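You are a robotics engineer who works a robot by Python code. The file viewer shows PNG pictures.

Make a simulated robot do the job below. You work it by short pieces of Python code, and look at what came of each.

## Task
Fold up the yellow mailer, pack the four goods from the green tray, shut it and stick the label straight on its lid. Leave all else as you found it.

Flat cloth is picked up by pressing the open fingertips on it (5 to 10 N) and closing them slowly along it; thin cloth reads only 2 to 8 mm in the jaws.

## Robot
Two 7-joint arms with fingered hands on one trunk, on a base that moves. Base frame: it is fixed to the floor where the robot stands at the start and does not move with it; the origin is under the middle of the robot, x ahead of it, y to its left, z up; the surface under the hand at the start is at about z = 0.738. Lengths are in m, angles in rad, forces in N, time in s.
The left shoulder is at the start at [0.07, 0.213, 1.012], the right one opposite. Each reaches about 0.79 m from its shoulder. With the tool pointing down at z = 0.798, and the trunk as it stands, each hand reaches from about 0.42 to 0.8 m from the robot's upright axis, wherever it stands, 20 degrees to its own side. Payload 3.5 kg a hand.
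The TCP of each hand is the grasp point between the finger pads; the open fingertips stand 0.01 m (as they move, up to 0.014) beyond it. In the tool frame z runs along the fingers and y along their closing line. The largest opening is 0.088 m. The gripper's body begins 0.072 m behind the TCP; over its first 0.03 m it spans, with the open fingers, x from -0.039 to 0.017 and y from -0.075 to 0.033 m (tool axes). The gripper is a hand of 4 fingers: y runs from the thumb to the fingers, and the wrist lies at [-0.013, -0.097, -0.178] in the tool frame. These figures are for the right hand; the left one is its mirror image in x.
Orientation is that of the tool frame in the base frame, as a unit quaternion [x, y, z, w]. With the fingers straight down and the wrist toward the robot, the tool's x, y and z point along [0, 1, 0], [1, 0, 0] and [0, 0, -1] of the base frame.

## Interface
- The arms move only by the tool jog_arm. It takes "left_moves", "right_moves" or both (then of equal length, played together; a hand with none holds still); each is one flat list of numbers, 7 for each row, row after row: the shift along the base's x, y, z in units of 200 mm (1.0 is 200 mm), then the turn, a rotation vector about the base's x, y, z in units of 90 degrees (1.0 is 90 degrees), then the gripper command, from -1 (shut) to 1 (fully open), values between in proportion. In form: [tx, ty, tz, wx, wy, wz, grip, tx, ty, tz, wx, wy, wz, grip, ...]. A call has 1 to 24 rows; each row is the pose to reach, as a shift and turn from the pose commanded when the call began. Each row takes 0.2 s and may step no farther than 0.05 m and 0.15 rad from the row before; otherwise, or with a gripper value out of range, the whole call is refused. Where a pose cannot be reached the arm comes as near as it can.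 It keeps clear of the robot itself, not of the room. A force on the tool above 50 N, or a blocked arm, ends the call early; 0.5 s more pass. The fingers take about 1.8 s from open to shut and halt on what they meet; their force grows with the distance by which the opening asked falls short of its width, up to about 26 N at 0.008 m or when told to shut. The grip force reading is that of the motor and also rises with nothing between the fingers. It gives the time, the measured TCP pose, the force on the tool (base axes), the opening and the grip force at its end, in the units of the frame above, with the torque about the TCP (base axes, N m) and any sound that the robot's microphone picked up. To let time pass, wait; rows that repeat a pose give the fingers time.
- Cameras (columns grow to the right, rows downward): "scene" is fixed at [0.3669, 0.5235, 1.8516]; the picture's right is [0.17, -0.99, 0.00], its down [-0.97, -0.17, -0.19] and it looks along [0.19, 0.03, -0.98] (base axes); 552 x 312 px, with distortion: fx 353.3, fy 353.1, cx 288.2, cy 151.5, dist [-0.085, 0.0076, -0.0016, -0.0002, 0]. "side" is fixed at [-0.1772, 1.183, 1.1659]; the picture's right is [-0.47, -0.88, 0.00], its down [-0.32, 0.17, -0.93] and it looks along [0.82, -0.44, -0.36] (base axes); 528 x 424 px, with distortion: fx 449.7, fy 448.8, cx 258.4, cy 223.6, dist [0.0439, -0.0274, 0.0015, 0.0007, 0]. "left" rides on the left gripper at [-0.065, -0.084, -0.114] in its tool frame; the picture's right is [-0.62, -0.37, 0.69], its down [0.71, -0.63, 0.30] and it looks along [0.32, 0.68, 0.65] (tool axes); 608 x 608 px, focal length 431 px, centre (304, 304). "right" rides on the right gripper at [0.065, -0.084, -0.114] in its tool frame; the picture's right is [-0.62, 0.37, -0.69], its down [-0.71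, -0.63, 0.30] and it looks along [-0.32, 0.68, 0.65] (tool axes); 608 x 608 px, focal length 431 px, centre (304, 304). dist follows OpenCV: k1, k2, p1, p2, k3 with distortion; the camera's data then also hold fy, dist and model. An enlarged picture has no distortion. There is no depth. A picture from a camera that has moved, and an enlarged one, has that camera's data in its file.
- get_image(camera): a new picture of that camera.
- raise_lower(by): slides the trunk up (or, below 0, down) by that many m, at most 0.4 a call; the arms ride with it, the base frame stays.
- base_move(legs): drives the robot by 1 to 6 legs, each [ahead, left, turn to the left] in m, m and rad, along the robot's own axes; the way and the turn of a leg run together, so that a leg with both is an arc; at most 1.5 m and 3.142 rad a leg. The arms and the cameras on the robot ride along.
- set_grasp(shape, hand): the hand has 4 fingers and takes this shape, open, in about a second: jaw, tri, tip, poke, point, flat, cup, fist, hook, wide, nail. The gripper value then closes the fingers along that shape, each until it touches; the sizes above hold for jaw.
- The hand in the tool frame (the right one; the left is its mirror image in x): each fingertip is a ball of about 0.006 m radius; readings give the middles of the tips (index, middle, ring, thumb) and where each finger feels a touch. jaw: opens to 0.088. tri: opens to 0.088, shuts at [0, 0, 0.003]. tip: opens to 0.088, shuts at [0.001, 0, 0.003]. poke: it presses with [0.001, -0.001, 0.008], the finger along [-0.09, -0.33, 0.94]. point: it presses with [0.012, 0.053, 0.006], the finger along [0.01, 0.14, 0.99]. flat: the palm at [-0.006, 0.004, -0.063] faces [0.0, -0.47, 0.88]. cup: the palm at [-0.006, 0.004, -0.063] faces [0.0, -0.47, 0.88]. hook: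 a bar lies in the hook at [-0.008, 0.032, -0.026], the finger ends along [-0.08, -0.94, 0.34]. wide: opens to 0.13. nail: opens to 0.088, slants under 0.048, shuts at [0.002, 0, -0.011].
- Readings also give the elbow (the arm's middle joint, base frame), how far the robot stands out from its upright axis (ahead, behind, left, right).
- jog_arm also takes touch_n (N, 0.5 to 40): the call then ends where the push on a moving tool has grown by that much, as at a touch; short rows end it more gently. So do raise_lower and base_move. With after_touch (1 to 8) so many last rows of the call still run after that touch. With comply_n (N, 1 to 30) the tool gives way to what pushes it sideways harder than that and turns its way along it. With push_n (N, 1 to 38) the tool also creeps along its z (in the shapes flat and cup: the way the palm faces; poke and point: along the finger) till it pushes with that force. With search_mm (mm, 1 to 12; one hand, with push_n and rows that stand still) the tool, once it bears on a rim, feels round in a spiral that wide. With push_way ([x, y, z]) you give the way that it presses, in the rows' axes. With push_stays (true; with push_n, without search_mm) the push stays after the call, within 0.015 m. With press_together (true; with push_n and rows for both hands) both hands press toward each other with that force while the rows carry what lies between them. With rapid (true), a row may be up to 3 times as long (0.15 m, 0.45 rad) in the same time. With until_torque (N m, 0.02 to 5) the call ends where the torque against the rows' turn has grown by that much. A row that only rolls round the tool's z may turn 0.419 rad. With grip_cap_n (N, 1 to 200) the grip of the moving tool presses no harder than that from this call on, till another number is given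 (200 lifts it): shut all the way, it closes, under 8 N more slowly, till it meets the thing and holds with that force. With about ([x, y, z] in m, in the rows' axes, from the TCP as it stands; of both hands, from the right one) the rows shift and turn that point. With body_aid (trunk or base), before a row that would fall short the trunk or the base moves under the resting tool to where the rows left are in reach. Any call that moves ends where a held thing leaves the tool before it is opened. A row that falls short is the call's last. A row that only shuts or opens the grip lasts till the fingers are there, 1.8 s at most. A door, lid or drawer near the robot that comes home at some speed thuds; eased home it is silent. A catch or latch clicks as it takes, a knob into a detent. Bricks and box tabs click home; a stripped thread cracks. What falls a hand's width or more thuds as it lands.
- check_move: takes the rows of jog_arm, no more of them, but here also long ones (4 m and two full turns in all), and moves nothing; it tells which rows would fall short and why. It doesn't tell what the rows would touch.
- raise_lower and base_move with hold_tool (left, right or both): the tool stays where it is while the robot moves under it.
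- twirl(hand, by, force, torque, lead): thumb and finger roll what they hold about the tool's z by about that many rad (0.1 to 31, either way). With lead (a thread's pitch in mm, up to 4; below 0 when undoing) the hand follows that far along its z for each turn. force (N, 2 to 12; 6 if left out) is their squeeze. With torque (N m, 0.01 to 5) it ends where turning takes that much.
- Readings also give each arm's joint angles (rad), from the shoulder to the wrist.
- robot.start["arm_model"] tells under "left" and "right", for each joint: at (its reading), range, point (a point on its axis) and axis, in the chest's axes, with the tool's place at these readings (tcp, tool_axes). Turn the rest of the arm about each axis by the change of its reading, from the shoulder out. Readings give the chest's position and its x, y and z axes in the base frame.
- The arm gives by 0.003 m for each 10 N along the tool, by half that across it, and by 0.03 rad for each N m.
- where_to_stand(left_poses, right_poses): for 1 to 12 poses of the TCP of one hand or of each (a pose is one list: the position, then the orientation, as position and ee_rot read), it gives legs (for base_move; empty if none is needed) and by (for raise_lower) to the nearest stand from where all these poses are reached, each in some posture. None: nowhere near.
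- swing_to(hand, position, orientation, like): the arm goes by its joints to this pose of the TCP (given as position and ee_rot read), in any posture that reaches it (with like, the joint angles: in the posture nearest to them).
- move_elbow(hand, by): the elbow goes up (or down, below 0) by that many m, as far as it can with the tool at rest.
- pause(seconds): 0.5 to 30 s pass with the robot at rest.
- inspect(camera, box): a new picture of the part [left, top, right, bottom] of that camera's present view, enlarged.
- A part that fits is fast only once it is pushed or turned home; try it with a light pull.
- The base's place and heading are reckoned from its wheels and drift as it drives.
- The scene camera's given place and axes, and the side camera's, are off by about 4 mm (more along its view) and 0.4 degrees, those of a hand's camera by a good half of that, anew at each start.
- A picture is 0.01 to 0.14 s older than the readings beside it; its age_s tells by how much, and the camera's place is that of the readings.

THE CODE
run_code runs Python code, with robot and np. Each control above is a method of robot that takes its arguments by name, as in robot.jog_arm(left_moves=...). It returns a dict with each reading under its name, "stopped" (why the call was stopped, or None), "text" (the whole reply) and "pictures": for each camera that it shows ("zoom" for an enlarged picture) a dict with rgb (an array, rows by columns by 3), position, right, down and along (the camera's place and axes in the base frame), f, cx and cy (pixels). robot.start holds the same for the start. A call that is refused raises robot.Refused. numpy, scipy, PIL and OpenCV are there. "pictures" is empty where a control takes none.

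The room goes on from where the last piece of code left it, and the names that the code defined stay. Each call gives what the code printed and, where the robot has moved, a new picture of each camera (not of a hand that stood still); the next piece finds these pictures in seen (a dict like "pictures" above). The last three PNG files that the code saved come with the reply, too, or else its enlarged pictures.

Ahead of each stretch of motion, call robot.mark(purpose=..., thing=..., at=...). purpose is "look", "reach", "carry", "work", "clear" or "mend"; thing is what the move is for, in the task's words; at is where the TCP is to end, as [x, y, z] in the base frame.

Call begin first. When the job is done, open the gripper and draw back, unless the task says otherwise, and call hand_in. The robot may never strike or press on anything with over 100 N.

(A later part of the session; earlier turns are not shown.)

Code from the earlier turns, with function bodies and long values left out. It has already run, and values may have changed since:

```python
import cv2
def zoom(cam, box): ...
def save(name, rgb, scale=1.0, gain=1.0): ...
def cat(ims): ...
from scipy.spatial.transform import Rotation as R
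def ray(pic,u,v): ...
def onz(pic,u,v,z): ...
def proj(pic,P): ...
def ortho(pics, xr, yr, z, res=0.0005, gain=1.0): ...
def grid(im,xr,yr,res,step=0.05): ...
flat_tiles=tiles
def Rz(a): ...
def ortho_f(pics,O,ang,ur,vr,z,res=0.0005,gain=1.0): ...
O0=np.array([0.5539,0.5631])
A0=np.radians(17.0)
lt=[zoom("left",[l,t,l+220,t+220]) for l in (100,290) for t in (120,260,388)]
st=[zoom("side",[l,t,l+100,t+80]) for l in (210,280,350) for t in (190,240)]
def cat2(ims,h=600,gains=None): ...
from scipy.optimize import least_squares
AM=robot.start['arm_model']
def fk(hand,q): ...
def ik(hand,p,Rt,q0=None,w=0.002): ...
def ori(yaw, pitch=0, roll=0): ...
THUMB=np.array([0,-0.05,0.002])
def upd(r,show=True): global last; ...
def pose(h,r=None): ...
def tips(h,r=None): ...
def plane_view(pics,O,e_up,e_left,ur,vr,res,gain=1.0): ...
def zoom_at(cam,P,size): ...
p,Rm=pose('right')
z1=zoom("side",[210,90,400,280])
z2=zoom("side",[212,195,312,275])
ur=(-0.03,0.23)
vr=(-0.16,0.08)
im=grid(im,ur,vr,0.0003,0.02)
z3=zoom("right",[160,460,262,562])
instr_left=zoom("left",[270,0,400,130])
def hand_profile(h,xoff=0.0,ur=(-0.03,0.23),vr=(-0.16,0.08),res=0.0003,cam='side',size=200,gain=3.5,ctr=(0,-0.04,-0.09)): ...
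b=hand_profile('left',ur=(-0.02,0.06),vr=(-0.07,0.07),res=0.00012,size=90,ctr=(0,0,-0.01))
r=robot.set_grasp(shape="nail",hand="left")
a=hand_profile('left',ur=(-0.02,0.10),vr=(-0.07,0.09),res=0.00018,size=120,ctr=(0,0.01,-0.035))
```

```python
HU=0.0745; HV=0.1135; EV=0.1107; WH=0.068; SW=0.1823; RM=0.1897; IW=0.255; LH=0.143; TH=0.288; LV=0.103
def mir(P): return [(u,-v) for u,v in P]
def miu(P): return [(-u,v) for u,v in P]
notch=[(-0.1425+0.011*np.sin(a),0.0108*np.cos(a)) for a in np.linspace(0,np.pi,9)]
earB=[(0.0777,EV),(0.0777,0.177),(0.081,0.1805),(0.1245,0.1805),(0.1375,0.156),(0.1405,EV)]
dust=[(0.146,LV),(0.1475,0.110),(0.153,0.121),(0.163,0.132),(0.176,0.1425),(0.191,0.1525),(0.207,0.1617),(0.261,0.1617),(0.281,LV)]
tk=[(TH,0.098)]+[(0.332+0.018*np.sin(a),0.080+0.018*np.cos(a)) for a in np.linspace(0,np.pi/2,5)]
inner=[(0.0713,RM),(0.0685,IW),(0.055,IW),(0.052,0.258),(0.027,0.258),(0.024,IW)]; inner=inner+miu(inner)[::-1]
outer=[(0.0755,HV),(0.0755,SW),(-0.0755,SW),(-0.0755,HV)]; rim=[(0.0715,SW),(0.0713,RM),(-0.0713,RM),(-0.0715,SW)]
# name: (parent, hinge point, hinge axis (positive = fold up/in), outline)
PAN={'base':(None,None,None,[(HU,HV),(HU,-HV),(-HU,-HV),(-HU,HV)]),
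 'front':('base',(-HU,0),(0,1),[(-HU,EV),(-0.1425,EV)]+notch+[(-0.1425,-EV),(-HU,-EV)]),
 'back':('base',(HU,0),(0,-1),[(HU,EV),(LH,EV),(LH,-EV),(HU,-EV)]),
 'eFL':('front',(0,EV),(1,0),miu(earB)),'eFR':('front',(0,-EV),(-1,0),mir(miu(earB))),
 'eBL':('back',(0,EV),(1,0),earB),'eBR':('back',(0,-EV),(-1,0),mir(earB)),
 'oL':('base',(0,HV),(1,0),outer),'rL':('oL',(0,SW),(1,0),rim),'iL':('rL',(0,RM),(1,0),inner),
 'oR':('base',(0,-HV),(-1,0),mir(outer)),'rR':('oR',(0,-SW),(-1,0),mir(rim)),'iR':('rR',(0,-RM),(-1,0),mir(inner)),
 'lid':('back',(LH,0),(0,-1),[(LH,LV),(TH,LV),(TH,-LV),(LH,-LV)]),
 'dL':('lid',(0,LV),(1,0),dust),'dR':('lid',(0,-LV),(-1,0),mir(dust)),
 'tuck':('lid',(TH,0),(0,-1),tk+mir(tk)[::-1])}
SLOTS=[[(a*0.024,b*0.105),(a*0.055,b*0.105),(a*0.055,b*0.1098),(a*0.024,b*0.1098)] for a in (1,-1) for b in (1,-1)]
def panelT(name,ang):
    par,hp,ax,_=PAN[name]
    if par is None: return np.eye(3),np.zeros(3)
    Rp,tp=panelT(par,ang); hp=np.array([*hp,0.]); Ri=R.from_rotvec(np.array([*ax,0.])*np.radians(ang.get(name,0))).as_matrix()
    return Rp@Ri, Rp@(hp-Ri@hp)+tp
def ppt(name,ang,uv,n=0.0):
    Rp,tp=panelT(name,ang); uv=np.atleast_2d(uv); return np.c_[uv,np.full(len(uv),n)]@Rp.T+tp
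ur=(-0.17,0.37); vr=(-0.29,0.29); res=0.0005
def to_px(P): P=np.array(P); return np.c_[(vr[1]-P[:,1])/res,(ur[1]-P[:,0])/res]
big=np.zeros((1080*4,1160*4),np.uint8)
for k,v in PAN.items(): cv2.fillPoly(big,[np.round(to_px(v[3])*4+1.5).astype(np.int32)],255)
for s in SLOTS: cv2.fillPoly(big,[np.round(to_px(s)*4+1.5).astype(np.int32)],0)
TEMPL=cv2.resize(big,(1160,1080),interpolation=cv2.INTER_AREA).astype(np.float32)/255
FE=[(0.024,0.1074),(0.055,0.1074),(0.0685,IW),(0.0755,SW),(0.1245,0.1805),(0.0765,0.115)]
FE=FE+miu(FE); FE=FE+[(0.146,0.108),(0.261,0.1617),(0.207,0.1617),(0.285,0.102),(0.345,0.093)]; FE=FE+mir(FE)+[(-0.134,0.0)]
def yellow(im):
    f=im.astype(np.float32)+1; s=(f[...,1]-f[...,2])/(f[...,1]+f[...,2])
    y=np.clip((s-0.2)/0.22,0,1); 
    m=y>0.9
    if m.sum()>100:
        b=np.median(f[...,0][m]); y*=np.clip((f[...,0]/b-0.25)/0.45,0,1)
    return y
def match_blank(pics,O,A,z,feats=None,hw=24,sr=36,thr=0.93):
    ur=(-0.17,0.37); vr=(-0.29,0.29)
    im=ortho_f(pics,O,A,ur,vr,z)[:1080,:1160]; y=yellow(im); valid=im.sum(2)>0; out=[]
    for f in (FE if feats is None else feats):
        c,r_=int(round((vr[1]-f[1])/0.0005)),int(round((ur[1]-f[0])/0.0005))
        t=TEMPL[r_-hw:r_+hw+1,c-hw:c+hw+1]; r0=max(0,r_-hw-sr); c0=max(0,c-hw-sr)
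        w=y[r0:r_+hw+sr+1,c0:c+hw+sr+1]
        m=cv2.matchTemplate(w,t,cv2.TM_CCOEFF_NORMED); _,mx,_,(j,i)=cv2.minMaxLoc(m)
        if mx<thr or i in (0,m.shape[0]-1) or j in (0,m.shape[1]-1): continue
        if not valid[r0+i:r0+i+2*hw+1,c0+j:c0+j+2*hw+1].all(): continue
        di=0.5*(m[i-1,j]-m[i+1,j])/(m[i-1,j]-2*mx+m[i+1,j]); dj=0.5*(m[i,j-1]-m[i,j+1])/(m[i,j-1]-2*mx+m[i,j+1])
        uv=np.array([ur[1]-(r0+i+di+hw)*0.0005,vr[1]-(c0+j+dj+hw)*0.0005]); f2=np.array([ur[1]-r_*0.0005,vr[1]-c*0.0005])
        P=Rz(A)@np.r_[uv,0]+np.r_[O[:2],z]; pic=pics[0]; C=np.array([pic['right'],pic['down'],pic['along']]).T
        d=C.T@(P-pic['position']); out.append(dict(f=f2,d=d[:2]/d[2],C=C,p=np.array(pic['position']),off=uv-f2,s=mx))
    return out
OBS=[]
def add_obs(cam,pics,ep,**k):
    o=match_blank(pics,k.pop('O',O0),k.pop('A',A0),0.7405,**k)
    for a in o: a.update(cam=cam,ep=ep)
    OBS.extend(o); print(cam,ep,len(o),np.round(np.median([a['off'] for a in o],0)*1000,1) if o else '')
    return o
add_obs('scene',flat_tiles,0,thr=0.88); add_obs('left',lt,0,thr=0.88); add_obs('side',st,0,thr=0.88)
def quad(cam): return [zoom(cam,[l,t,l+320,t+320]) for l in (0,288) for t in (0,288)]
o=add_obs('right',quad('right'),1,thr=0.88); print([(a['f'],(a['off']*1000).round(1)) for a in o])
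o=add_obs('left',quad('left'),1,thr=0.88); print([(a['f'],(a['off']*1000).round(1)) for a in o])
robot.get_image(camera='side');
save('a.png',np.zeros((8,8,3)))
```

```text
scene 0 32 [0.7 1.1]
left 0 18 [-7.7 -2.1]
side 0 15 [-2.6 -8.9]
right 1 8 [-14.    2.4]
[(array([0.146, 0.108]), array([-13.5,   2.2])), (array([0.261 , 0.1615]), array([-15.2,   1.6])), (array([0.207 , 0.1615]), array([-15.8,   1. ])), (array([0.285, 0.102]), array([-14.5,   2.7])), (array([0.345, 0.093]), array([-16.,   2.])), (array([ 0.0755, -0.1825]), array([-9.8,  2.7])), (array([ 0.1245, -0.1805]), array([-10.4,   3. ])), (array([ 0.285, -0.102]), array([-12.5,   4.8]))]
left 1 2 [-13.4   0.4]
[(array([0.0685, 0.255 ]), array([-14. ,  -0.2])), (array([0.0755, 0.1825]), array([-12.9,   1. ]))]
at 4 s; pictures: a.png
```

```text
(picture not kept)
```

```python
from scipy.spatial.transform import Slerp
CAMS=['scene','side','left','right']
CAL={c:np.zeros(6) for c in CAMS}
def bundle(verbose=True,zprior=(0.7405,0.003)):
    global BA
    eps=sorted(set(o['ep'] for o in OBS))
    def un(x): return {c:x[6*i:6*i+6] for i,c in enumerate(CAMS)}, x[24],x[25],{e:x[26+3*i:29+3*i] for i,e in enumerate(eps)}
    grp={}
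    for o in OBS: grp.setdefault((o['cam'],o['ep'],tuple(o['p'])),[]).append(o)
    G=[(k[0],k[1],v[0]['C'],v[0]['p'],np.array([o['f'] for o in v]),np.array([o['d'] for o in v])) for k,v in grp.items()]
    def f(x,det=False):
        cal,z,s,bp=un(x); out=[]; dd=[]
        for cam,ep,C,p,F,d in G:
            P=np.c_[F*s,np.zeros(len(F))]@Rz(bp[ep][2]).T+np.r_[bp[ep][:2],z]
            C2=C@R.from_rotvec(cal[cam][3:]).as_matrix(); Q=(P-p-C@cal[cam][:3])@C2
            e=(Q[:,:2]/Q[:,2:]-d)*Q[:,2:]; m=e.mean(0)
            out.append(((e-m)/0.0005).ravel()); out.append(m/0.0006); dd.append((cam,ep,len(F),(m*1000).round(1),(np.abs(e-m).max()*1000).round(1)))
        if det: return dd
        for c in CAMS:
            out.append(cal[c]/(np.array([.004,.004,.008,.007,.007,.007]) if c in('scene','side') else np.array([.0023,.0023,.004,.004,.004,.004])))
        out.append([(z-zprior[0])/zprior[1],(s-1)/0.01])
        if 0 in bp and 1 in bp: out.append((bp[1]-bp[0])/np.array([.006,.006,.008]))
        return np.concatenate(out)
    x0=np.r_[np.zeros(24),0.7405,1,np.tile(np.r_[O0,A0],len(eps))]
    s=least_squares(f,x0,loss='soft_l1',x_scale=0.003); cal,z,sc,bp=un(s.x); BA=dict(cal=cal,z=z,s=sc,bp=bp); CAL.update(cal)
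    if verbose:
        sd=np.sqrt(np.diag(np.linalg.inv(s.jac.T@s.jac)))
        print('z',round(z,4),'+-',sd[24].round(4),'scale',round(sc,4),{e:(b[:2].round(4),round(np.degrees(b[2]),2)) for e,b in bp.items()},'sd',sd[-3:])
        for c in CAMS: print(c,(cal[c][:3]*1000).round(1),np.degrees(cal[c][3:]).round(2))
        print(f(s.x,True))
bundle()
BOX=dict(O=np.r_[BA['bp'][1][:2],0.738],A=BA['bp'][1][2])
def W(u,v=None,z=None):
    P=np.array(u if v is None else [u,v,z],float); return P@Rz(BOX['A']).T+BOX['O']
def B(P): return (np.array(P)-BOX['O'])@Rz(BOX['A'])
def bo(yaw,pitch=0,roll=0): return Rz(BOX['A'])@ori(yaw,pitch,roll)
GRIP={'left':1.0,'right':1.0}
def g_of(w): return float(np.clip(w/0.088*2-1,-1,1))
def sample(start,wps,step,rstep,smooth=True):
    P=np.array([start[0]]+[w[0] for w in wps]); Rs=R.from_matrix([start[1]]+[w[1] for w in wps]); Gs=np.array([start[2]]+[w[2] for w in wps])
    d=np.maximum(np.maximum(np.linalg.norm(np.diff(P,axis=0),axis=1)/step,(Rs[1:]*Rs[:-1].inv()).magnitude()/rstep),1e-3)
    return P,Rs,Gs,d
def plan(L=None,Rr=None,step=0.03,rstep=0.11,n=None,base=None,sync=False):
    S={}
    for h,w in (('left',L),('right',Rr)):
        if w is None: continue
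        p0,R0_=pose(h) if not(base and h in base) else base[h]
        g=GRIP[h]; ww=[]
        for a in w:
            g=a[2] if len(a)>2 and a[2] is not None else g; ww.append((np.array(a[0],float),a[1],g))
        S[h]=(p0,R0_)+sample((p0,R0_,GRIP[h]),ww,step,rstep)
    if sync and len(S)==2:
        d=np.maximum(S['left'][5],S['right'][5]); S={h:s[:5]+(d,) for h,s in S.items()}
    N=n or max(1,int(np.ceil(max(s[5].sum() for s in S.values())-1e-6))); out={}
    for h,(p0,R0_,P,Rs,Gs,d) in S.items():
        T=np.r_[0,np.cumsum(d)]; t=np.minimum(np.linspace(0,T[-1],N+1)[1:],T[-1])
        out[h]=dict(p0=p0,R0=R0_,P=np.stack([np.interp(t,T,P[:,k]) for k in range(3)],1),R=Slerp(T,Rs)(t).as_matrix(),G=np.interp(t,T,Gs))
    return out
def rows_of(pl,i0=0,i1=None):
    out={}
    for h,d in pl.items():
        p0,R0_=(d['p0'],d['R0']) if i0==0 else (d['P'][i0-1],d['R'][i0-1]); rows=[]
        for p,Rm,g in list(zip(d['P'],d['R'],d['G']))[i0:i1]:
            rows+=list((p-p0)/0.2)+list(R.from_matrix(Rm@R0_.T).as_rotvec()/(np.pi/2))+[float(np.clip(g,-1,1))]
        out[h+'_moves']=[round(float(x),5) for x in rows]
    return out
def check(pl):
    N=len(next(iter(pl.values()))['P']); idx=np.unique(np.round(np.linspace(0,N-1,min(N,24))).astype(int))
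    p2={h:dict(d,P=d['P'][idx],R=d['R'][idx],G=d['G'][idx]) for h,d in pl.items()}
    r=robot.check_move(**rows_of(p2)); print('N',N,r['text'][:600]); return r
CMD={}
def run(pl,show=True,**k):
    N=len(next(iter(pl.values()))['P']); nch=int(np.ceil(N/24)); b=np.round(np.linspace(0,N,nch+1)).astype(int)
    for i0,i1 in zip(b[:-1],b[1:]):
        r=robot.jog_arm(**rows_of(pl,i0,i1),**k); upd(r,False)
        for h,d in pl.items(): GRIP[h]=float(d['G'][i1-1]); CMD[h]=(d['P'][i1-1],d['R'][i1-1])
        if r['stopped']: break
    if show: rep(pl.keys())
    return r
def rep(hs=('left','right')):
    r=last; extra=[l for l in r['text'].split('\n') if not l.startswith(('left_','right_','time_s','trunk','robot x','stands','chest'))]
    print('t',r['time_s'],'stopped:',r['stopped'],extra)
    for h in ('left','right'):
        F=np.array(r[h+'_contact_force'])@Rz(BOX['A']); T=B(tips(h))
        if h in hs: print(' ',h,'tcp',B(pose(h)[0]),'idx',T[0],'thb',T[3],'F',F.round(1),'w',r[h+'_gripper_width'],'g',r[h+'_grasp_force'],'q',np.round(r[h+'_joint angles'],2),{k:v for k,v in r.items() if k.startswith(h) and 'touch' in k})
        else: print(' ',h,'tcp',B(pose(h)[0]),'F',F.round(1))
def at(P,Rm,pt): return np.array(P)-Rm@np.array(pt)
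oL=bo(-20,25); oR=bo(75,0)
pl=plan(L=[(W(-0.17,0.20,0.11),bo(-10,12),0.2),(W(-0.14,0.05,0.05),oL,g_of(0.04))],Rr=[(W(0.02,-0.03,0.13),bo(50,0),0.3),(W(0.015,-0.035,0.06),oR,g_of(0.06))])
check(pl)
```

```text
z 0.7403 +- 0.0019 scale 0.9918 {0: (array([0.5499, 0.5596]), np.float64(16.96)), 1: (array([0.5441, 0.5619]), np.float64(17.43))} sd [0.0025 0.0024 0.0053]
scene [0.5 3.  9. ] [-0.06  0.15 -0.01]
side [0.2 0.4 3.9] [-0.12 -0.06 -0.03]
left [-0.6  0.4 -1. ] [ 0.02 -0.12 -0.02]
right [ 0.7 -0.3  0.5] [ 0.1  -0.05  0.2 ]
[('scene', 0, 32, array([0. , 0.1]), np.float64(13.6)), ('left', 0, 18, array([0. , 0.1]), np.float64(1.0)), ('side', 0, 15, array([0., 0.]), np.float64(1.2)), ('right', 1, 8, array([ 0., -0.]), np.float64(1.0)), ('left', 1, 2, array([-0., -0.]), np.float64(0.3))]
N 13 left hand would fall short: row 3, 4, 5, 6, 7, 8, 9, 10, 11, 12, 13 (row 3: joint 4 at its end (1 is at the shoulder); short by 0.005 m and 0.0 rad; the last pose is in reach with the trunk moved by 0.1 m; with body_aid the robot looks for a place from which the rows are in reach)
left fingertips at the last pose, as now bent (base frame): [[0.44, 0.563, 0.807], [0.376, 0.574, 0.821], [0.372, 0.589, 0.825], [0.35, 0.568, 0.766]]
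right fingertips at the last pose, as now bent (base frame): [[0.562, 0.58, 0.797], [0.576, 0.582, 0.796], [0.59, 0.582, 0.799], [0.571, 0.482, 0.798]]
at 4 s; pictures: scene, side
```

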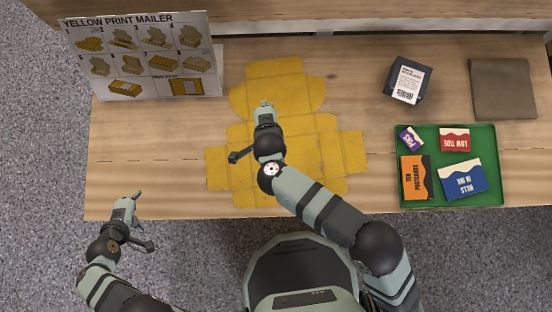

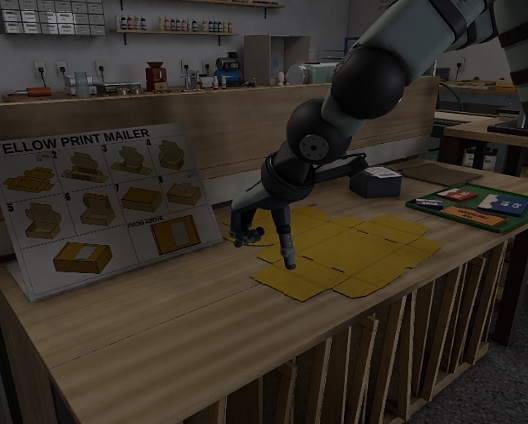

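```python
def chest(r=None):
    r=last if r is None else r
    return np.array(r['chest position']),np.array(r['chest axes']).T
def ikw(h,P,Rm,q0=None,dz=0,w=0.002):
    c,C=chest(); q0=np.array(last[h+'_joint angles']) if q0 is None else q0
    return ik(h,C.T@(P-c-[0,0,dz]),C.T@Rm,q0,w)
def margin(h,q):
    lo,hi=np.array(AM[h]['range']).T; m=np.minimum(q-lo,hi-q); return round(m.min(),2),int(m.argmin())+1
def best_posture(h,P,Rm,dz=0,n=12):
    c,C=chest(); p=C.T@(P-c-[0,0,dz]); Rt=C.T@Rm; lo,hi=np.array(AM[h]['range']).T; mid=(lo+hi)/2; hw=(hi-lo)/2; best=None
    q0=np.array(last[h+'_joint angles'])
    def f(q):
        a,b,_=fk(h,q); return np.r_[a-p,0.2*R.from_matrix(b@Rt.T).as_rotvec(),0.003*((q-mid)/hw)**5]
    s=least_squares(f,np.clip(q0,lo+.03,hi-.03),bounds=(lo+.01,hi-.01),max_nfev=150)
    return s.x.round(2),round(np.linalg.norm(s.fun[:6]),4),margin(h,s.x),B(c+[0,0,dz]+C@fk(h,s.x)[2][3]).round(2)
c,C=chest(); q=np.array(last['left_joint angles']); print(c+C@fk('left',q)[0],pose('left')[0])
for dz in (0,0.06):
  for yaw in (0,-20,-40):
    for pit in (15,30):
        print(dz,yaw,pit,*best_posture('left',at(W(-0.155,0.04,0.005),bo(yaw,pit),[0,-0.026,0]),bo(yaw,pit),dz))
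def chk(pl):
    N=len(next(iter(pl.values()))['P']); idx=np.unique(np.round(np.linspace(0,N-1,min(N,24))).astype(int))
    p2={h:dict(d,P=d['P'][idx],R=d['R'][idx],G=d['G'][idx]) for h,d in pl.items()}
    r=robot.check_move(**rows_of(p2)); return 'N=%d '%N+' | '.join(l[:330] for l in r['text'].split('\n') if 'fingertips at' not in l)
for yaw in (-20,-40):
    o=bo(yaw,22)
    print(chk(plan(L=[(W(-0.12,0.26,0.10),bo(yaw*0.7,5),0.2),(W(-0.12,0.05,0.05),o,g_of(0.04)),(at(W(-0.155,0.04,0.005),o,[0,-0.026,0]),o)])))
```

```text
[0.3045 0.911  0.9073] [0.307  0.9133 0.9051]
0 0 15 [ 2.1  -0.39  0.88  2.4   1.46  0.64  1.29] 0.0038 (np.float64(0.01), 2) [-0.2   0.08  0.39]
0 0 30 [ 1.39  0.37  1.03  2.44  0.01  2.   -1.07] 0.0005 (np.float64(0.01), 6) [-0.16  0.3   0.21]
0 -20 15 [ 2.1  -0.2   0.8   2.47  1.21  1.01  0.78] 0.0003 (np.float64(0.04), 4) [-0.18  0.14  0.4 ]
0 -20 30 [ 1.23  0.56  1.4   2.5   0.99  1.64 -0.6 ] 0.002 (np.float64(0.01), 4) [-0.19  0.35  0.18]
0 -40 15 [ 1.8   0.62  0.92  2.46  0.28  0.93 -1.07] 0.0001 (np.float64(0.06), 4) [-0.19  0.37  0.31]
0 -40 30 [ 1.3   0.81  0.87  2.49 -0.82  0.85 -2.36] 0.0002 (np.float64(0.02), 4) [-0.24  0.41  0.2 ]
0.06 0 15 [ 1.09  0.52  1.25  2.31 -0.07  1.74 -1.38] 0.0001 (np.float64(0.21), 4) [-0.21  0.34  0.2 ]
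0.06 0 30 [ 1.38  0.25  0.83  2.29  0.05  1.95 -0.83] 0.0001 (np.float64(0.06), 6) [-0.16  0.27  0.26]
0.06 -20 15 [ 1.14  0.59  1.44  2.34  0.85  1.37 -0.8 ] 0.0 (np.float64(0.17), 4) [-0.21  0.35  0.22]
0.06 -20 30 [ 1.56  0.21  0.78  2.34  0.74  1.71 -0.2 ] 0.0001 (np.float64(0.17), 4) [-0.15  0.26  0.31]
0.06 -40 15 [ 1.84  0.26  0.37  2.33 -0.55  0.97 -1.37] 0.0 (np.float64(0.18), 4) [-0.16  0.28  0.38]
0.06 -40 30 [ 1.18  0.73  0.78  2.32 -0.97  0.71 -2.41] 0.0001 (np.float64(0.19), 4) [-0.23  0.39  0.23]
N=14 left hand would fall short: row 6, 7, 8, 9, 10, 11, 12, 13, 14 (row 6: joint 4 at its end (1 is at the shoulder); short by 0.031 m and 0.035 rad; another posture of the arm reaches the last pose; with body_aid the robot looks for a place from which the rows are in reach)
N=15 left hand would fall short: row 8, 9, 10, 11, 12, 13, 14, 15 (row 8: joint 4 at its end (1 is at the shoulder); short by 0.02 m and 0.035 rad; another posture of the arm reaches the last pose; with body_aid the robot looks for a place from which the rows are in reach)
at 4 s; pictures: scene, side
```

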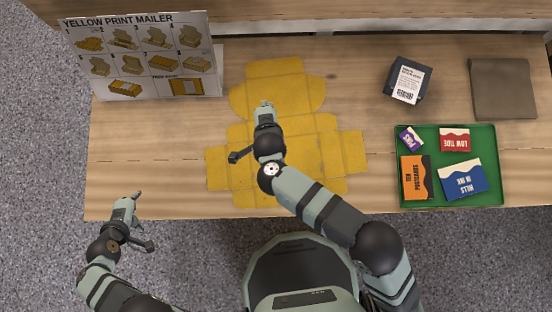

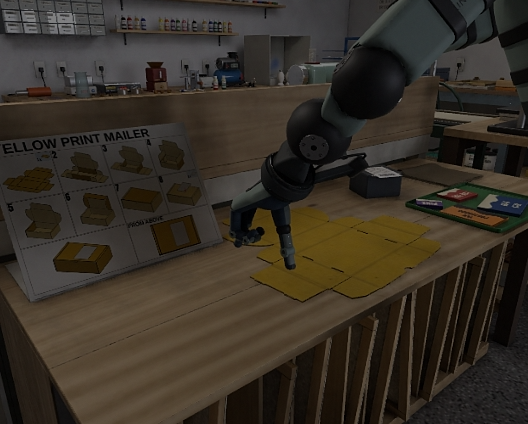

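```python
for v in (0.03,-0.03):
  for yaw in (-10,-25,-40):
    for pit in (22,):
      for dz in (0,0.05):
        print(v,yaw,pit,dz,*best_posture('left',at(W(-0.155,v,0.02),bo(yaw,pit),[0,-0.026,0]),bo(yaw,pit),dz))
THB=np.array([0,-0.026,0.0])
for dz in (0,0.05,0.08):
    o=bo(54,22); print('dust',dz,*best_posture('right',at(W(0.168,-0.153,0.005),o,THB),o,dz))
    o=bo(90,22); print('side',dz,*best_posture('right',at(W(0.0,-0.265,0.005),o,THB),o,dz))
    o=bo(90,50,0); o=R.from_rotvec(Rz(BOX['A'])@np.array([0,-1,0])*np.radians(50)).as_matrix()@o; print('lidup',dz,*best_posture('right',at(W(0.075,-0.12,0.12),o,THUMB),o,dz))
```

```text
0.03 -10 22 0 [ 1.59  0.37  0.84  2.49 -0.57  1.75 -1.53] 0.0001 (np.float64(0.02), 4) [-0.16  0.3   0.26]
0.03 -10 22 0.05 [ 1.51  0.35  0.82  2.39 -0.25  1.68 -1.21] 0.0001 (np.float64(0.13), 4) [-0.16  0.3   0.29]
0.03 -25 22 0 [ 1.8   0.25  0.47  2.5  -1.06  1.39 -1.79] 0.004 (np.float64(0.01), 4) [-0.15  0.28  0.32]
0.03 -25 22 0.05 [ 1.59  0.34  1.    2.4   0.87  1.41 -0.31] 0.0001 (np.float64(0.11), 4) [-0.15  0.29  0.32]
0.03 -40 22 0 [ 1.96  0.42  0.47  2.5  -0.54  1.01 -1.48] 0.0001 (np.float64(0.01), 4) [-0.18  0.32  0.36]
0.03 -40 22 0.05 [ 1.69  0.4   0.43  2.39 -0.89  0.98 -1.87] 0.0001 (np.float64(0.13), 4) [-0.16  0.32  0.33]
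-0.03 -10 22 0 [ 2.11 -0.39  1.02  2.29  1.46  0.71  1.05] 0.0181 (np.float64(0.01), 5) [-0.2   0.08  0.4 ]
-0.03 -10 22 0.05 [ 1.19  0.3   1.22  2.25  0.01  1.75 -1.31] 0.0001 (np.float64(0.25), 6) [-0.18  0.28  0.21]
-0.03 -25 22 0 [ 1.41  0.34  0.99  2.38 -0.74  1.54 -1.98] 0.0001 (np.float64(0.13), 4) [-0.16  0.29  0.21]
-0.03 -25 22 0.05 [ 1.53  0.21  0.74  2.28 -0.68  1.47 -1.64] 0.0 (np.float64(0.23), 4) [-0.15  0.26  0.29]
-0.03 -40 22 0 [ 1.47  0.48  1.33  2.39  0.59  1.13 -1.  ] 0.0001 (np.float64(0.12), 4) [-0.17  0.33  0.24]
-0.03 -40 22 0.05 [ 1.62  0.32  0.73  2.3  -0.43  1.13 -1.54] 0.0 (np.float64(0.22), 4) [-0.15  0.29  0.32]
dust 0 [ 1.64  0.45  0.7   0.91 -0.32 -0.5  -1.22] 0.0 (np.float64(0.85), 2) [-0.16 -0.32  0.27]
side 0 [ 1.86  0.78  0.33  1.26 -0.69 -1.03 -1.55] 0.0 (np.float64(0.77), 5) [-0.21 -0.41  0.31]
lidup 0 [ 1.75  0.75  0.73  1.4  -0.9  -0.81 -2.12] 0.0 (np.float64(0.56), 5) [-0.2 -0.4  0.3]
dust 0.05 [ 1.47  0.41  0.8   0.76 -0.31 -0.54 -1.3 ] 0.0 (np.float64(0.72), 4) [-0.16 -0.31  0.28]
side 0.05 [ 1.67  0.76  0.42  1.14 -0.71 -1.03 -1.59] 0.0 (np.float64(0.76), 5) [-0.21 -0.41  0.32]
lidup 0.05 [ 1.6   0.72  0.77  1.31 -0.93 -0.83 -2.18] 0.0 (np.float64(0.53), 5) [-0.19 -0.39  0.31]
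dust 0.08 [ 1.35  0.39  0.96  0.64 -0.22 -0.6  -1.44] 0.0 (np.float64(0.6), 4) [-0.16 -0.3   0.28]
side 0.08 [ 1.55  0.74  0.49  1.05 -0.72 -1.04 -1.61] 0.0 (np.float64(0.75), 5) [-0.2  -0.4   0.32]
lidup 0.08 [ 1.5   0.69  0.82  1.24 -0.95 -0.86 -2.2 ] 0.0 (np.float64(0.52), 5) [-0.19 -0.38  0.32]
at 4 s; pictures: none, as the robot has not moved
```

```python
robot.mark(purpose="reach",thing="yellow mailer's front wall",at=W(-0.14,0.0,0.05).round(3).tolist())
upd(robot.raise_lower(by=0.06),False)
oL=bo(-15,20); oR=bo(75,0)
pl=plan(L=[(W(-0.11,0.26,0.12),bo(-12,3),0.4),(W(-0.12,0.10,0.07),bo(-15,12),0.0),(W(-0.135,0.015,0.045),oL,g_of(0.04))],Rr=[(W(0.025,-0.03,0.15),bo(50,0),0.6),(W(0.02,-0.035,0.06),oR,g_of(0.06))],step=0.035)
s=chk(pl); print(s)
if 'short' not in s:
    run(pl); print(last['left_fingertips'],last['right_fingertips'])
```

```text
N=13 left hand would fall short: row 7, 8, 9, 10, 11, 12, 13 (row 7: joint 4 at its end (1 is at the shoulder); short by 0.031 m and 0.035 rad; another posture of the arm reaches the last pose; with body_aid the robot looks for a place from which the rows are in reach)
at 5 s; pictures: scene, right, left, side
```

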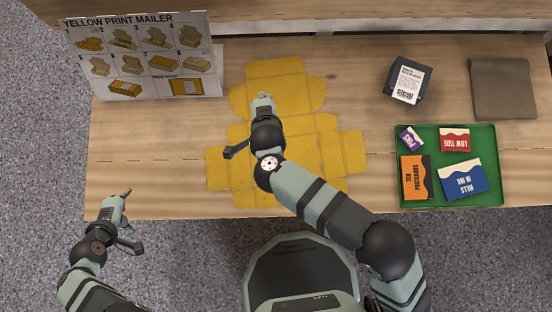

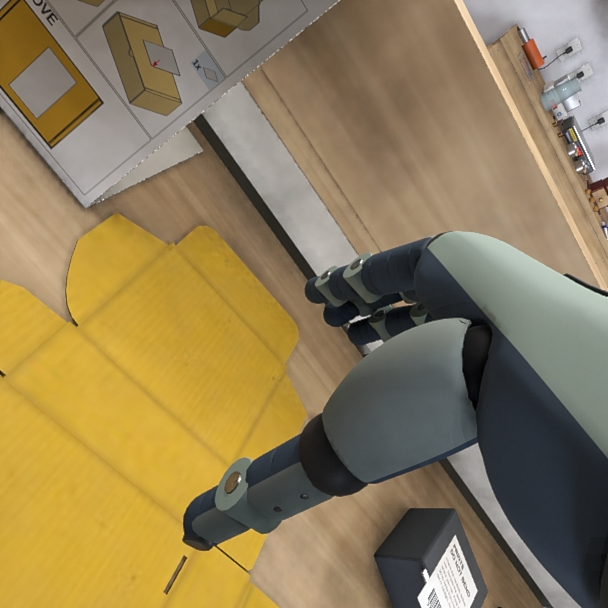

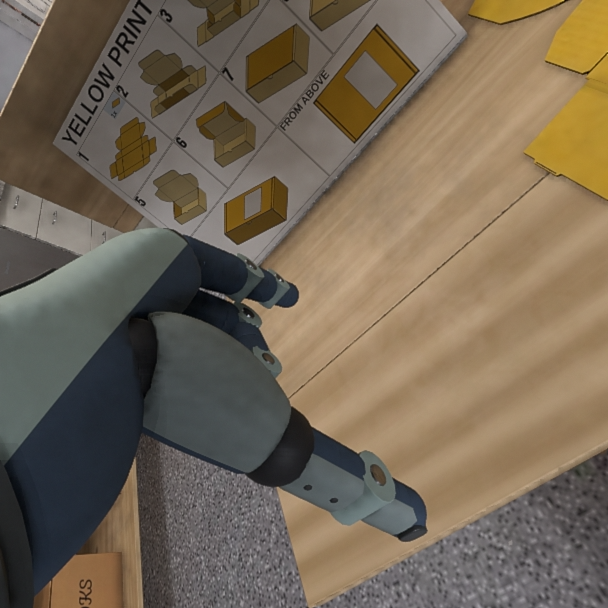

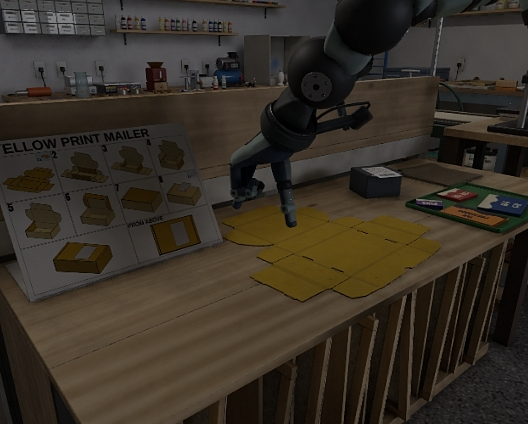

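```python
add_obs('right',quad('right'),1,thr=0.88,O=BOX['O'],A=BOX['A']); add_obs('left',quad('left'),1,thr=0.88,O=BOX['O'],A=BOX['A'])
print(last['left_joint angles'],B(pose('left')[0]))
def variants():
    for yawm,pm,um,zm in [(-40,0,-0.10,0.07),(-40,-10,-0.07,0.08),(0,0,-0.06,0.08),(20,10,-0.10,0.06),(-60,15,-0.08,0.07),(-15,30,-0.03,0.08)]:
        for yaw in (-15,-35):
            o=bo(yaw,20)
            pl=plan(L=[(W(um,0.28,zm+0.03),bo(yawm,pm),0.4),(W(um-0.01,0.10,zm-0.01),bo((yawm+yaw)/2,(pm+20)/2),0.0),(W(-0.135,0.0,0.045),o,g_of(0.04)),(W(-0.135,0.0,0.01),o)],step=0.035)
            print(yawm,pm,um,zm,yaw,chk(pl)[:200])
variants()
save('a.png',np.zeros((8,8,3)))
```

```text
right 1 10 [-1.9  0.3]
left 1 4 [-4.1  0.1]
[2.798, 0.051, -1.0, 2.224, -0.77, -0.148, -0.59] [-0.1217  0.4081  0.2268]
-40 0 -0.1 0.07 -15 N=16 left hand would fall short: row 15, 16 (row 15: the arm would meet the robot's body; short by 0.034 m and 0.087 rad; another posture of the arm reaches the last pose; with body_aid the robot look
-40 0 -0.1 0.07 -35 N=16 every row is in reach
-40 -10 -0.07 0.08 -15 N=17 left hand would fall short: row 16, 17 (row 16: the arm would meet the robot's body; short by 0.024 m and 0.07 rad; another posture of the arm reaches the last pose; with body_aid the robot looks
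-40 -10 -0.07 0.08 -35 N=17 every row is in reach
0 0 -0.06 0.08 -15 N=16 left hand would fall short: row 14, 15, 16 (row 14: the arm would meet the robot's body; short by 0.01 m and 0.017 rad; another posture of the arm reaches the last pose; with body_aid the robot l
0 0 -0.06 0.08 -35 N=16 every row is in reach
20 10 -0.1 0.06 -15 N=15 left hand would fall short: row 4, 5, 6, 7, 8, 9, 10, 11, 12, 13, 14, 15 (row 4: joint 4 at its end (1 is at the shoulder); short by 0.007 m and 0.017 rad; another posture of the arm reaches the 
20 10 -0.1 0.06 -35 N=17 left hand would fall short: row 5, 6, 7, 8, 9, 10, 11, 12, 13, 14, 15, 16, 17 (row 5: joint 4 at its end (1 is at the shoulder); short by 0.033 m and 0.07 rad; another posture of the arm reaches 
-60 15 -0.08 0.07 -15 N=20 every row is in reach
-60 15 -0.08 0.07 -35 N=20 every row is in reach
-15 30 -0.03 0.08 -15 N=16 every row is in reach
-15 30 -0.03 0.08 -35 N=16 every row is in reach
at 5 s; pictures: scene, side, a.png
```

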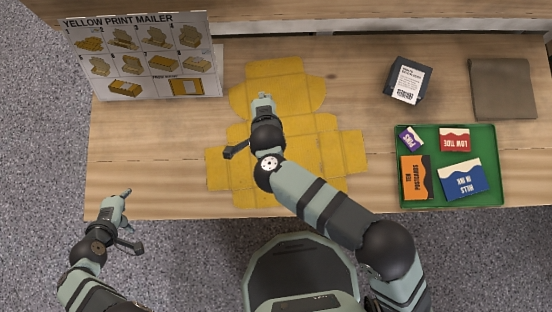

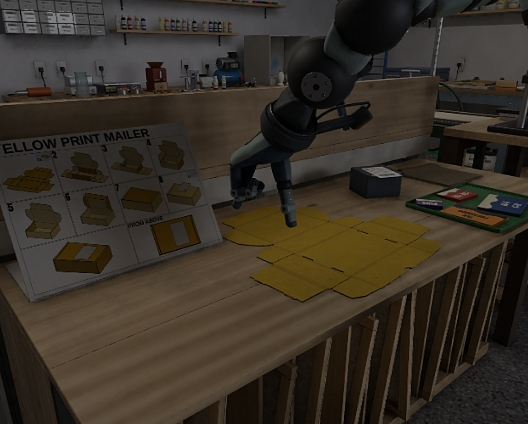

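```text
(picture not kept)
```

```python
oL=bo(-25,20); oR=bo(75,0)
pl=plan(L=[(W(-0.085,0.27,0.11),bo(-45,8),0.4),(W(-0.105,0.11,0.06),bo(-38,17),0.0),(W(-0.135,0.035,0.04),oL,g_of(0.04))],Rr=[(W(0.025,-0.04,0.16),bo(45,0),0.6),(W(0.02,-0.055,0.05),oR,g_of(0.06))],step=0.035)
s=chk(pl); print(s)
if 'short' not in s:
    run(pl); print(last['left_fingertips'],last['right_fingertips'])
    add_obs('right',quad('right'),1,thr=0.88,O=BOX['O'],A=BOX['A']); add_obs('left',quad('left'),1,thr=0.88,O=BOX['O'],A=BOX['A']); bundle()
    p,Rm=pose('left')
    a=zoom_at('left',tips('left')[[0,3]].mean(0),200); b=zoom_at('side',p,90); c=zoom_at('right',p,150)
    save('a.png',cat2([a,b],600,[1.5,3]))
```

```text
N=15 every row is in reach
t 8.9 stopped: None ['left hand out of reach, approached as far as the arm can: row 15 (row 15: joint 5 at its end (1 is at the shoulder); short by 0.017 m and 0.052 rad)', "left joints allow a turn about the tool's z of: [1.92, 0.0]", "right joints allow a turn about the tool's z of: [2.618, -3.142]"]
  left tcp [-0.1301  0.0463  0.0443] idx [-0.1113  0.0355  0.0621] thb [-0.1564  0.0592  0.0454] F [-0.2 -0.   0.9] w 0.0403 g 0.1 q [ 1.7   0.18  0.22  2.44 -1.47  1.2  -2.06] {}
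  right tcp [ 0.0191 -0.0569  0.0524] idx [ 0.0234 -0.021   0.0488] thb [ 0.0102 -0.092   0.0492] F [ 0.   0.8 -0.2] w 0.0599 g 0.1 q [ 2.05  0.25  0.4   1.6  -0.18 -0.34 -1.28] {}
[[-0.0009, 0.0263, -0.0096], [0.0069, -0.0029, -0.0402], [0.0212, -0.0053, -0.0454], [-0.0008, -0.0273, -0.0108]] [[0.005, 0.0358, 0.0038], [-0.0095, 0.0363, 0.0033], [-0.0229, 0.0369, 0.0006], [-0.0005, -0.0362, 0.003]]
right 1 9 [-1.8 -2.7]
left 1 12 [-2.8 -1. ]
z 0.7398 +- 0.0015 scale 0.9961 {0: (array([0.5494, 0.5609]), np.float64(16.88)), 1: (array([0.5429, 0.5606]), np.float64(17.6))} sd [0.0008 0.0006 0.0019]
scene [-0.1  3.1  4.6] [-0.07  0.12  0.07]
side [-2.6  0.8 -1.1] [-0.13 -0.    0.  ]
left [-0.6  2.2 -2.5] [ 0.09 -0.09  0.03]
right [-0.1  0.6 -1. ] [0.13 0.   0.04]
[('scene', 0, 32, array([-0. ,  0.1]), np.float64(13.7)), ('left', 0, 18, array([-0.3, -0.2]), np.float64(1.0)), ('side', 0, 15, array([-0.,  0.]), np.float64(1.2)), ('right', 1, 8, array([ 0.3, -0.4]), np.float64(1.2)), ('left', 1, 2, array([-0. ,  0.4]), np.float64(0.2)), ('right', 1, 10, array([-0.4,  1.2]), np.float64(6.0)), ('left', 1, 4, array([ 0.1, -1. ]), np.float64(0.3)), ('right', 1, 9, array([ 0. , -0.2]), np.float64(0.4)), ('left', 1, 12, array([0.2, 0.7]), np.float64(1.3))]
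at 9 s; pictures: scene, right, left, side, a.png
```

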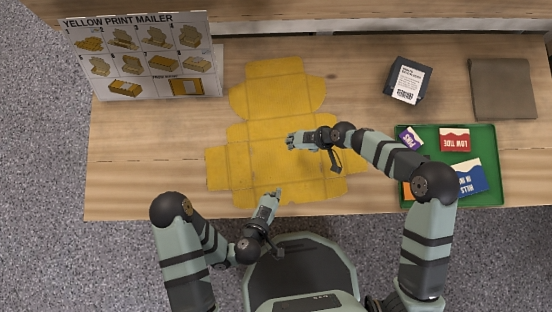

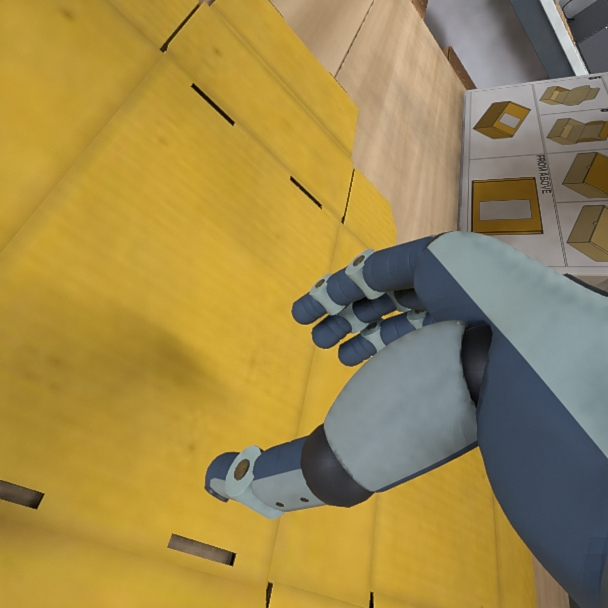

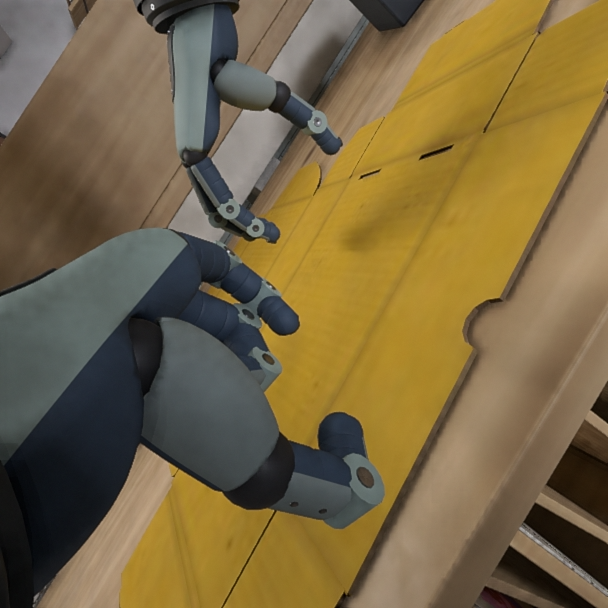

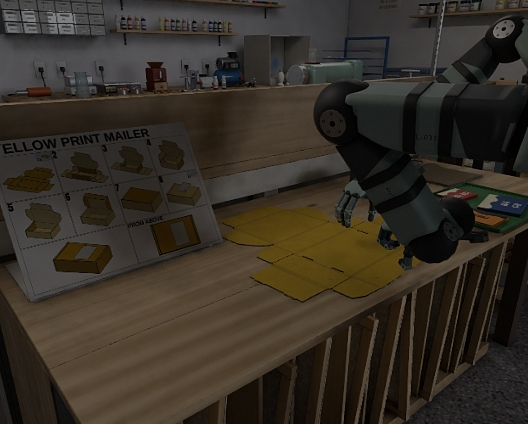

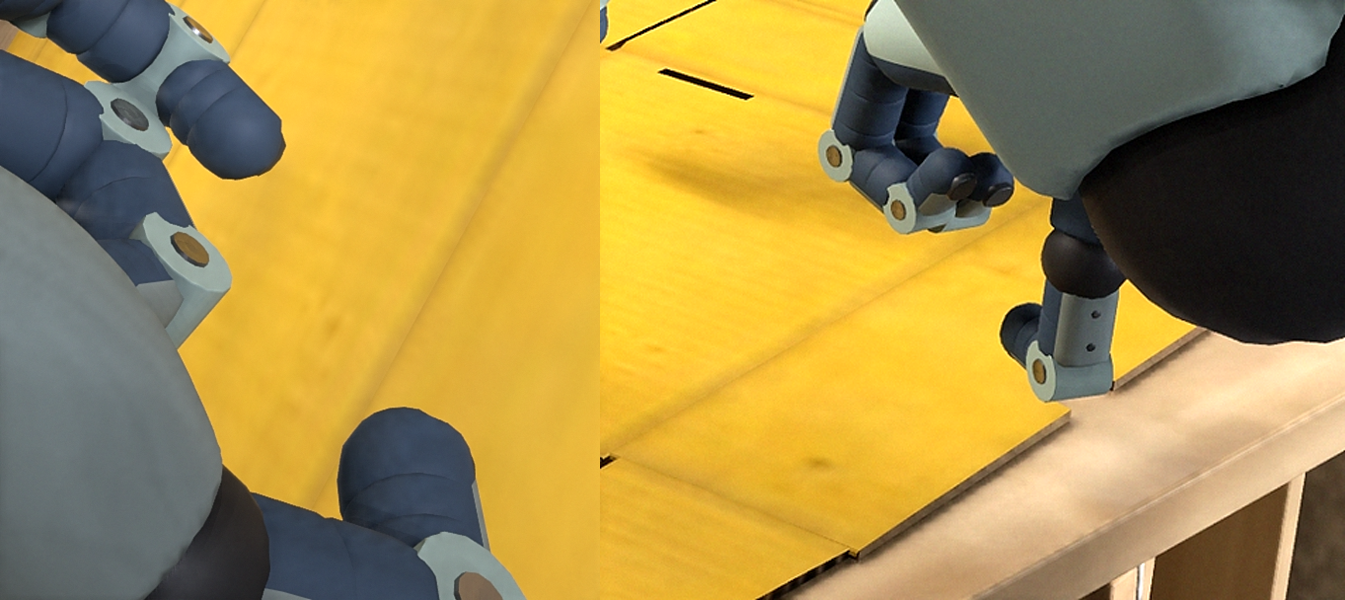

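```python
def in_tool(h,pic,px,x):
    p,Rm=pose(h); c,d=ray(pic,*px); c=Rm.T@(c-p); d=Rm.T@d; return c+d*(x-c[0])/d[0]
pic=seen['left']
for nm,px,x in [('thumb IP',(366,477),-0.0095),('thumb tip',(341,432),-0.001),('thumb MCP',(262,470),-0.003),('idx tip',(285,321),-0.001),('idx DIP',(269,285),-0.008),('idx PIP',(233,252),-0.009),('mid DIP',(268,359),0.0)]:
    print(nm,in_tool('left',pic,px,x))
print(proj(pic,tips('left')),proj(pic,tips('right')))
pic0=robot.start['pictures']['left']; p0,R0_=pose('left',robot.start); c,d=ray(pic0,377,468); c=R0_.T@(c-p0); d=R0_.T@d; print('open IP',c+d*(-0.0085-c[0])/d[0])
print(robot.start['left_fingertips'])
print('bench edge u at v=.05:',[B(onz(pic,*px,0.738)).round(3) for px in [(600,345),(470,520)]])
p,Rm=pose('left'); print((Rz(BOX['A']).T@Rm).round(3))
```

```text
thumb IP [-0.0095 -0.044  -0.0196]
thumb tip [-0.001  -0.0225 -0.0064]
thumb MCP [-0.003  -0.0394 -0.0469]
idx tip [-0.001   0.0297 -0.0061]
idx DIP [-0.008   0.0391 -0.0162]
idx PIP [-0.009   0.0509 -0.0306]
mid DIP [ 0.      0.0041 -0.0248]
[[281.2056 324.4402]
 [222.2915 380.0209]
 [182.5148 414.6671]
 [337.9146 444.2278]] [[271.2796 234.2941]
 [266.785  230.9718]
 [260.4407 226.5828]
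 [329.6176 145.957 ]]
open IP [-0.0085 -0.0395 -0.0111]
[[-0.0052, 0.0491, 0.0024], [0.0085, 0.0498, 0.0023], [0.0219, 0.0502, 0.0], [0.0005, -0.05, 0.0019]]
bench edge u at v=.05: [array([-0.183, -0.005,  0.   ]), array([-0.171,  0.06 ,  0.   ])]
[[ 0.464  0.835  0.295]
 [ 0.886 -0.437 -0.156]
 [-0.001  0.333 -0.943]]
at 9 s; pictures: none, as the robot has not moved
```

```python
BOX=dict(O=np.r_[BA['bp'][1][:2],0.738],A=BA['bp'][1][2])
TL=np.array(last['left_fingertips'][3])
oL=bo(-28,12)
pl=plan(L=[(at(W(-0.157,0.052,0.014),oL,TL),oL)],Rr=[(W(0.02,-0.055,0.016),oR)],step=0.015,rstep=0.06)
s=chk(pl); print(s)
if 'short' not in s:
    run(pl)
    robot.mark(purpose="work",thing="yellow mailer: hold the base down",at=W(0.02,-0.055,0.012).round(3).tolist())
    def hold(h,N=10,n=4,way=(0,0,-1)):
        r=robot.jog_arm(**{h+'_moves':[0,0,0,0,0,0,GRIP[h]]*n},push_n=N,push_stays=True,push_way=list(way)); upd(r,False); rep([h]); return r
    hold('right',10); print(last['text'])
```

```text
N=3 every row is in reach
t 11.5 stopped: None ["left joints allow a turn about the tool's z of: [2.967, 0.0]", "right joints allow a turn about the tool's z of: [2.618, -3.316]"]
  left tcp [-0.1311  0.04    0.0087] idx [-0.1106  0.0281  0.0236] thb [-0.1571  0.0529  0.0136] F [0.  0.1 0. ] w 0.0404 g 0.0 q [ 1.61  0.52  0.88  2.37  0.32  1.16 -0.92] {}
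  right tcp [ 0.0193 -0.0558  0.0164] idx [ 0.0239 -0.02    0.0124] thb [ 0.0102 -0.0909  0.0136] F [ 1.  -0.4 -0.1] w 0.0599 g 0.0 q [ 1.96  0.22  0.39  1.54 -0.2  -0.3  -1.31] {}
t 12.7 stopped: None ["right joints allow a turn about the tool's z of: [2.618, -1.745]"]
  left tcp [-0.1317  0.0399  0.0088] F [ 0.5  0.4 -0.1]
  right tcp [ 0.0197 -0.0537  0.0114] idx [ 0.0243 -0.0178  0.0077] thb [ 0.0102 -0.0897  0.0088] F [-1.6 -0.7 11. ] w 0.059 g 0.0 q [ 1.94  0.22  0.39  1.53 -0.21 -0.3  -1.31] {'right_touch': [[0.0078, 0.0394, 0.009], [-0.0084, 0.0351, 0.0088], None, [0.0028, -0.0416, 0.0083]]}
time_s: 12.7
left_position: [0.4053, 0.5588, 0.7468]
left_ee_rot: [0.764, 0.637, 0.068, 0.08]
left_contact_force: [0.4, 0.5, -0.1]
left_mean force: [-0.02, -0.21, 0.08]
left_torque: [0.05, 0.01, -0.01]
left_gripper_width: 0.0404
left_grasp_force: 0.1
left_shape: nail
left_fingertips: [[-0.0009, 0.0263, -0.0096], [0.0069, -0.0029, -0.0402], [0.0212, -0.0053, -0.0454], [-0.0008, -0.0273, -0.0108]]
left_joint angles: [1.613, 0.525, 0.885, 2.361, 0.321, 1.154, -0.923]
left_elbow: [0.2727, 0.8356, 1.0632]
right_position: [0.5779, 0.5154, 0.7494]
right_ee_rot: [-0.021, 1.0, 0.001, 0.001]
right_contact_force: [-1.3, -1.1, 11.0]
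right_mean force: [-0.41, -0.65, 6.8]
right_still pressing with: 10
right_torque: [0.09, -0.01, 0.05]
right_gripper_width: 0.059
right_grasp_force: 0.0
right_shape: jaw
right_fingertips: [[0.005, 0.0358, 0.0038], [-0.0083, 0.0332, 0.0032], [-0.0229, 0.0369, 0.0006], [-0.0003, -0.0373, 0.0025]]
right_touch: [[0.0078, 0.0394, 0.009], [-0.0084, 0.0351, 0.0088], -, [0.0028, -0.0416, 0.0083]]
right_joint angles: [1.939, 0.223, 0.386, 1.532, -0.206, -0.297, -1.312]
right_elbow: [0.477, 0.2607, 1.1515]
right joints allow a turn about the tool's z of: [2.618, -1.745]
trunk travel left (down, up): [-0.635, 0.205]
robot x, y, heading: [0.0604, 0.407, 0.322]
stands out: [0.57, 0.265, 0.415, 0.334]
chest position: [0.0653, 0.4065, 1.0724]
chest axes: [[0.9489, 0.3155, -0.0018], [-0.3155, 0.9489, -0.0001], [0.0017, 0.0007, 1.0]]
at 13 s; pictures: scene, right, left, side
```

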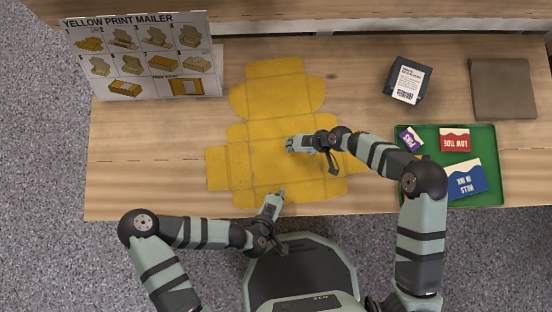

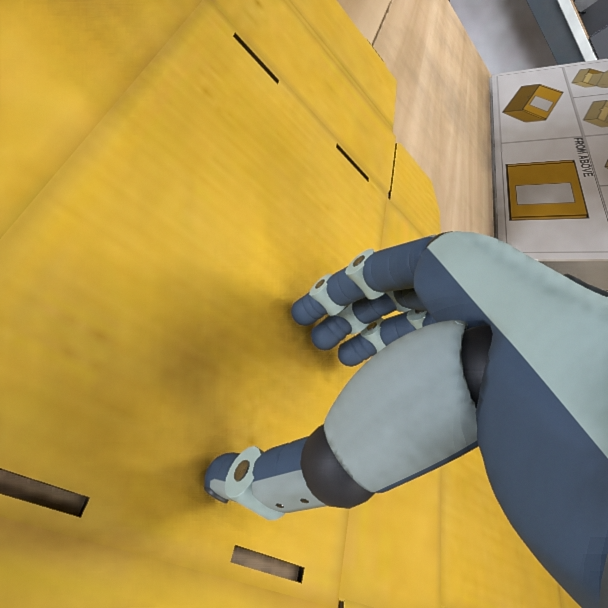

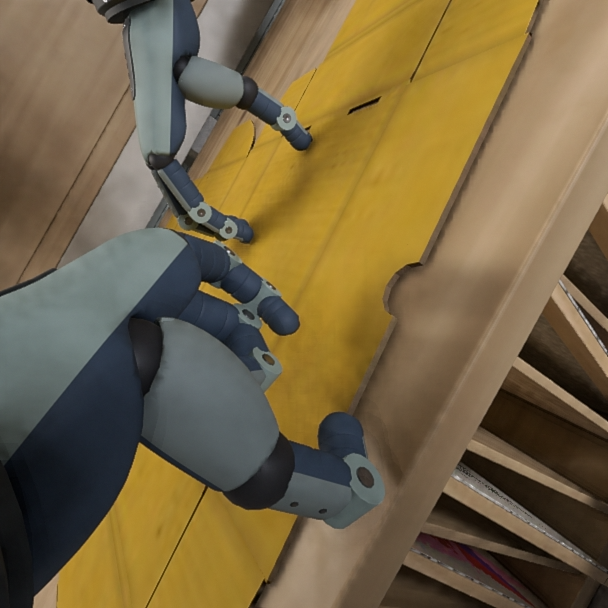

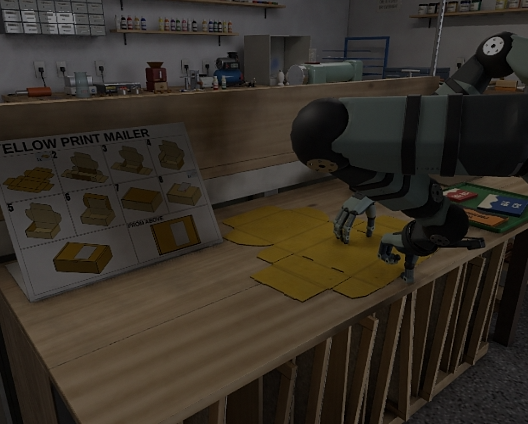

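```python
def rel(h,dlist,grip=None,show=True,**k):
    rows=[]
    for d in dlist: rows+=list(Rz(BOX['A'])@np.array(d,float)/0.2)+[0,0,0,GRIP[h] if grip is None else grip]
    r=robot.jog_arm(**{h+'_moves':[float(x) for x in rows]},**k); upd(r,False)
    if grip is not None: GRIP[h]=grip
    if show: rep([h])
    return r
robot.mark(purpose="work",thing="yellow mailer: get under the front wall",at=W(-0.11,0.04,0.003).round(3).tolist())
rel('left',[(0,0,0)]*4,push_n=2.5,push_way=[0,0,-1]); print(last['left_fingertips'])
rel('left',[(0.004*k,0,0) for k in range(1,6)],push_n=2.5,push_way=[0,0,-1]); print(last['left_fingertips'])
a=zoom_at('left',tips('left')[3],200); b=zoom_at('side',tips('left')[3],90)
save('a.png',cat2([a,b],500,[1.3,3]))
```

```text
t 14.0 stopped: None ["left joints allow a turn about the tool's z of: [2.793, 0.0]"]
  left tcp [-0.1313  0.0402  0.0056] idx [-0.1108  0.0283  0.0205] thb [-0.1572  0.053   0.0105] F [ 0.4 -0.7  0.6] w 0.0404 g 0.0 q [ 1.61  0.52  0.86  2.36  0.25  1.16 -0.98] {}
  right tcp [ 0.0203 -0.0534  0.0131] F [-2.8 -1.9 10.2]
[[-0.0009, 0.0263, -0.0096], [0.0069, -0.0029, -0.0402], [0.0212, -0.0053, -0.0454], [-0.0008, -0.0273, -0.0108]]
t 15.5 stopped: None ["left joints allow a turn about the tool's z of: [2.967, 0.0]"]
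  left tcp [-0.115   0.0408  0.0015] idx [-0.0944  0.029   0.0163] thb [-0.1425  0.0528  0.0066] F [-6.4  1.2  5.9] w 0.0405 g 0.1 q [ 1.63  0.52  0.84  2.3   0.22  1.08 -1.  ] {'left_touch': [None, None, None, [0.0004, -0.0279, -0.0049]]}
  right tcp [ 0.0206 -0.0538  0.0127] F [ 1.9 -1.6 11.1]
[[-0.0009, 0.0263, -0.0096], [0.0069, -0.0029, -0.0402], [0.0212, -0.0053, -0.0454], [-0.0022, -0.0282, -0.0111]]
at 16 s; pictures: scene, left, side, a.png
```

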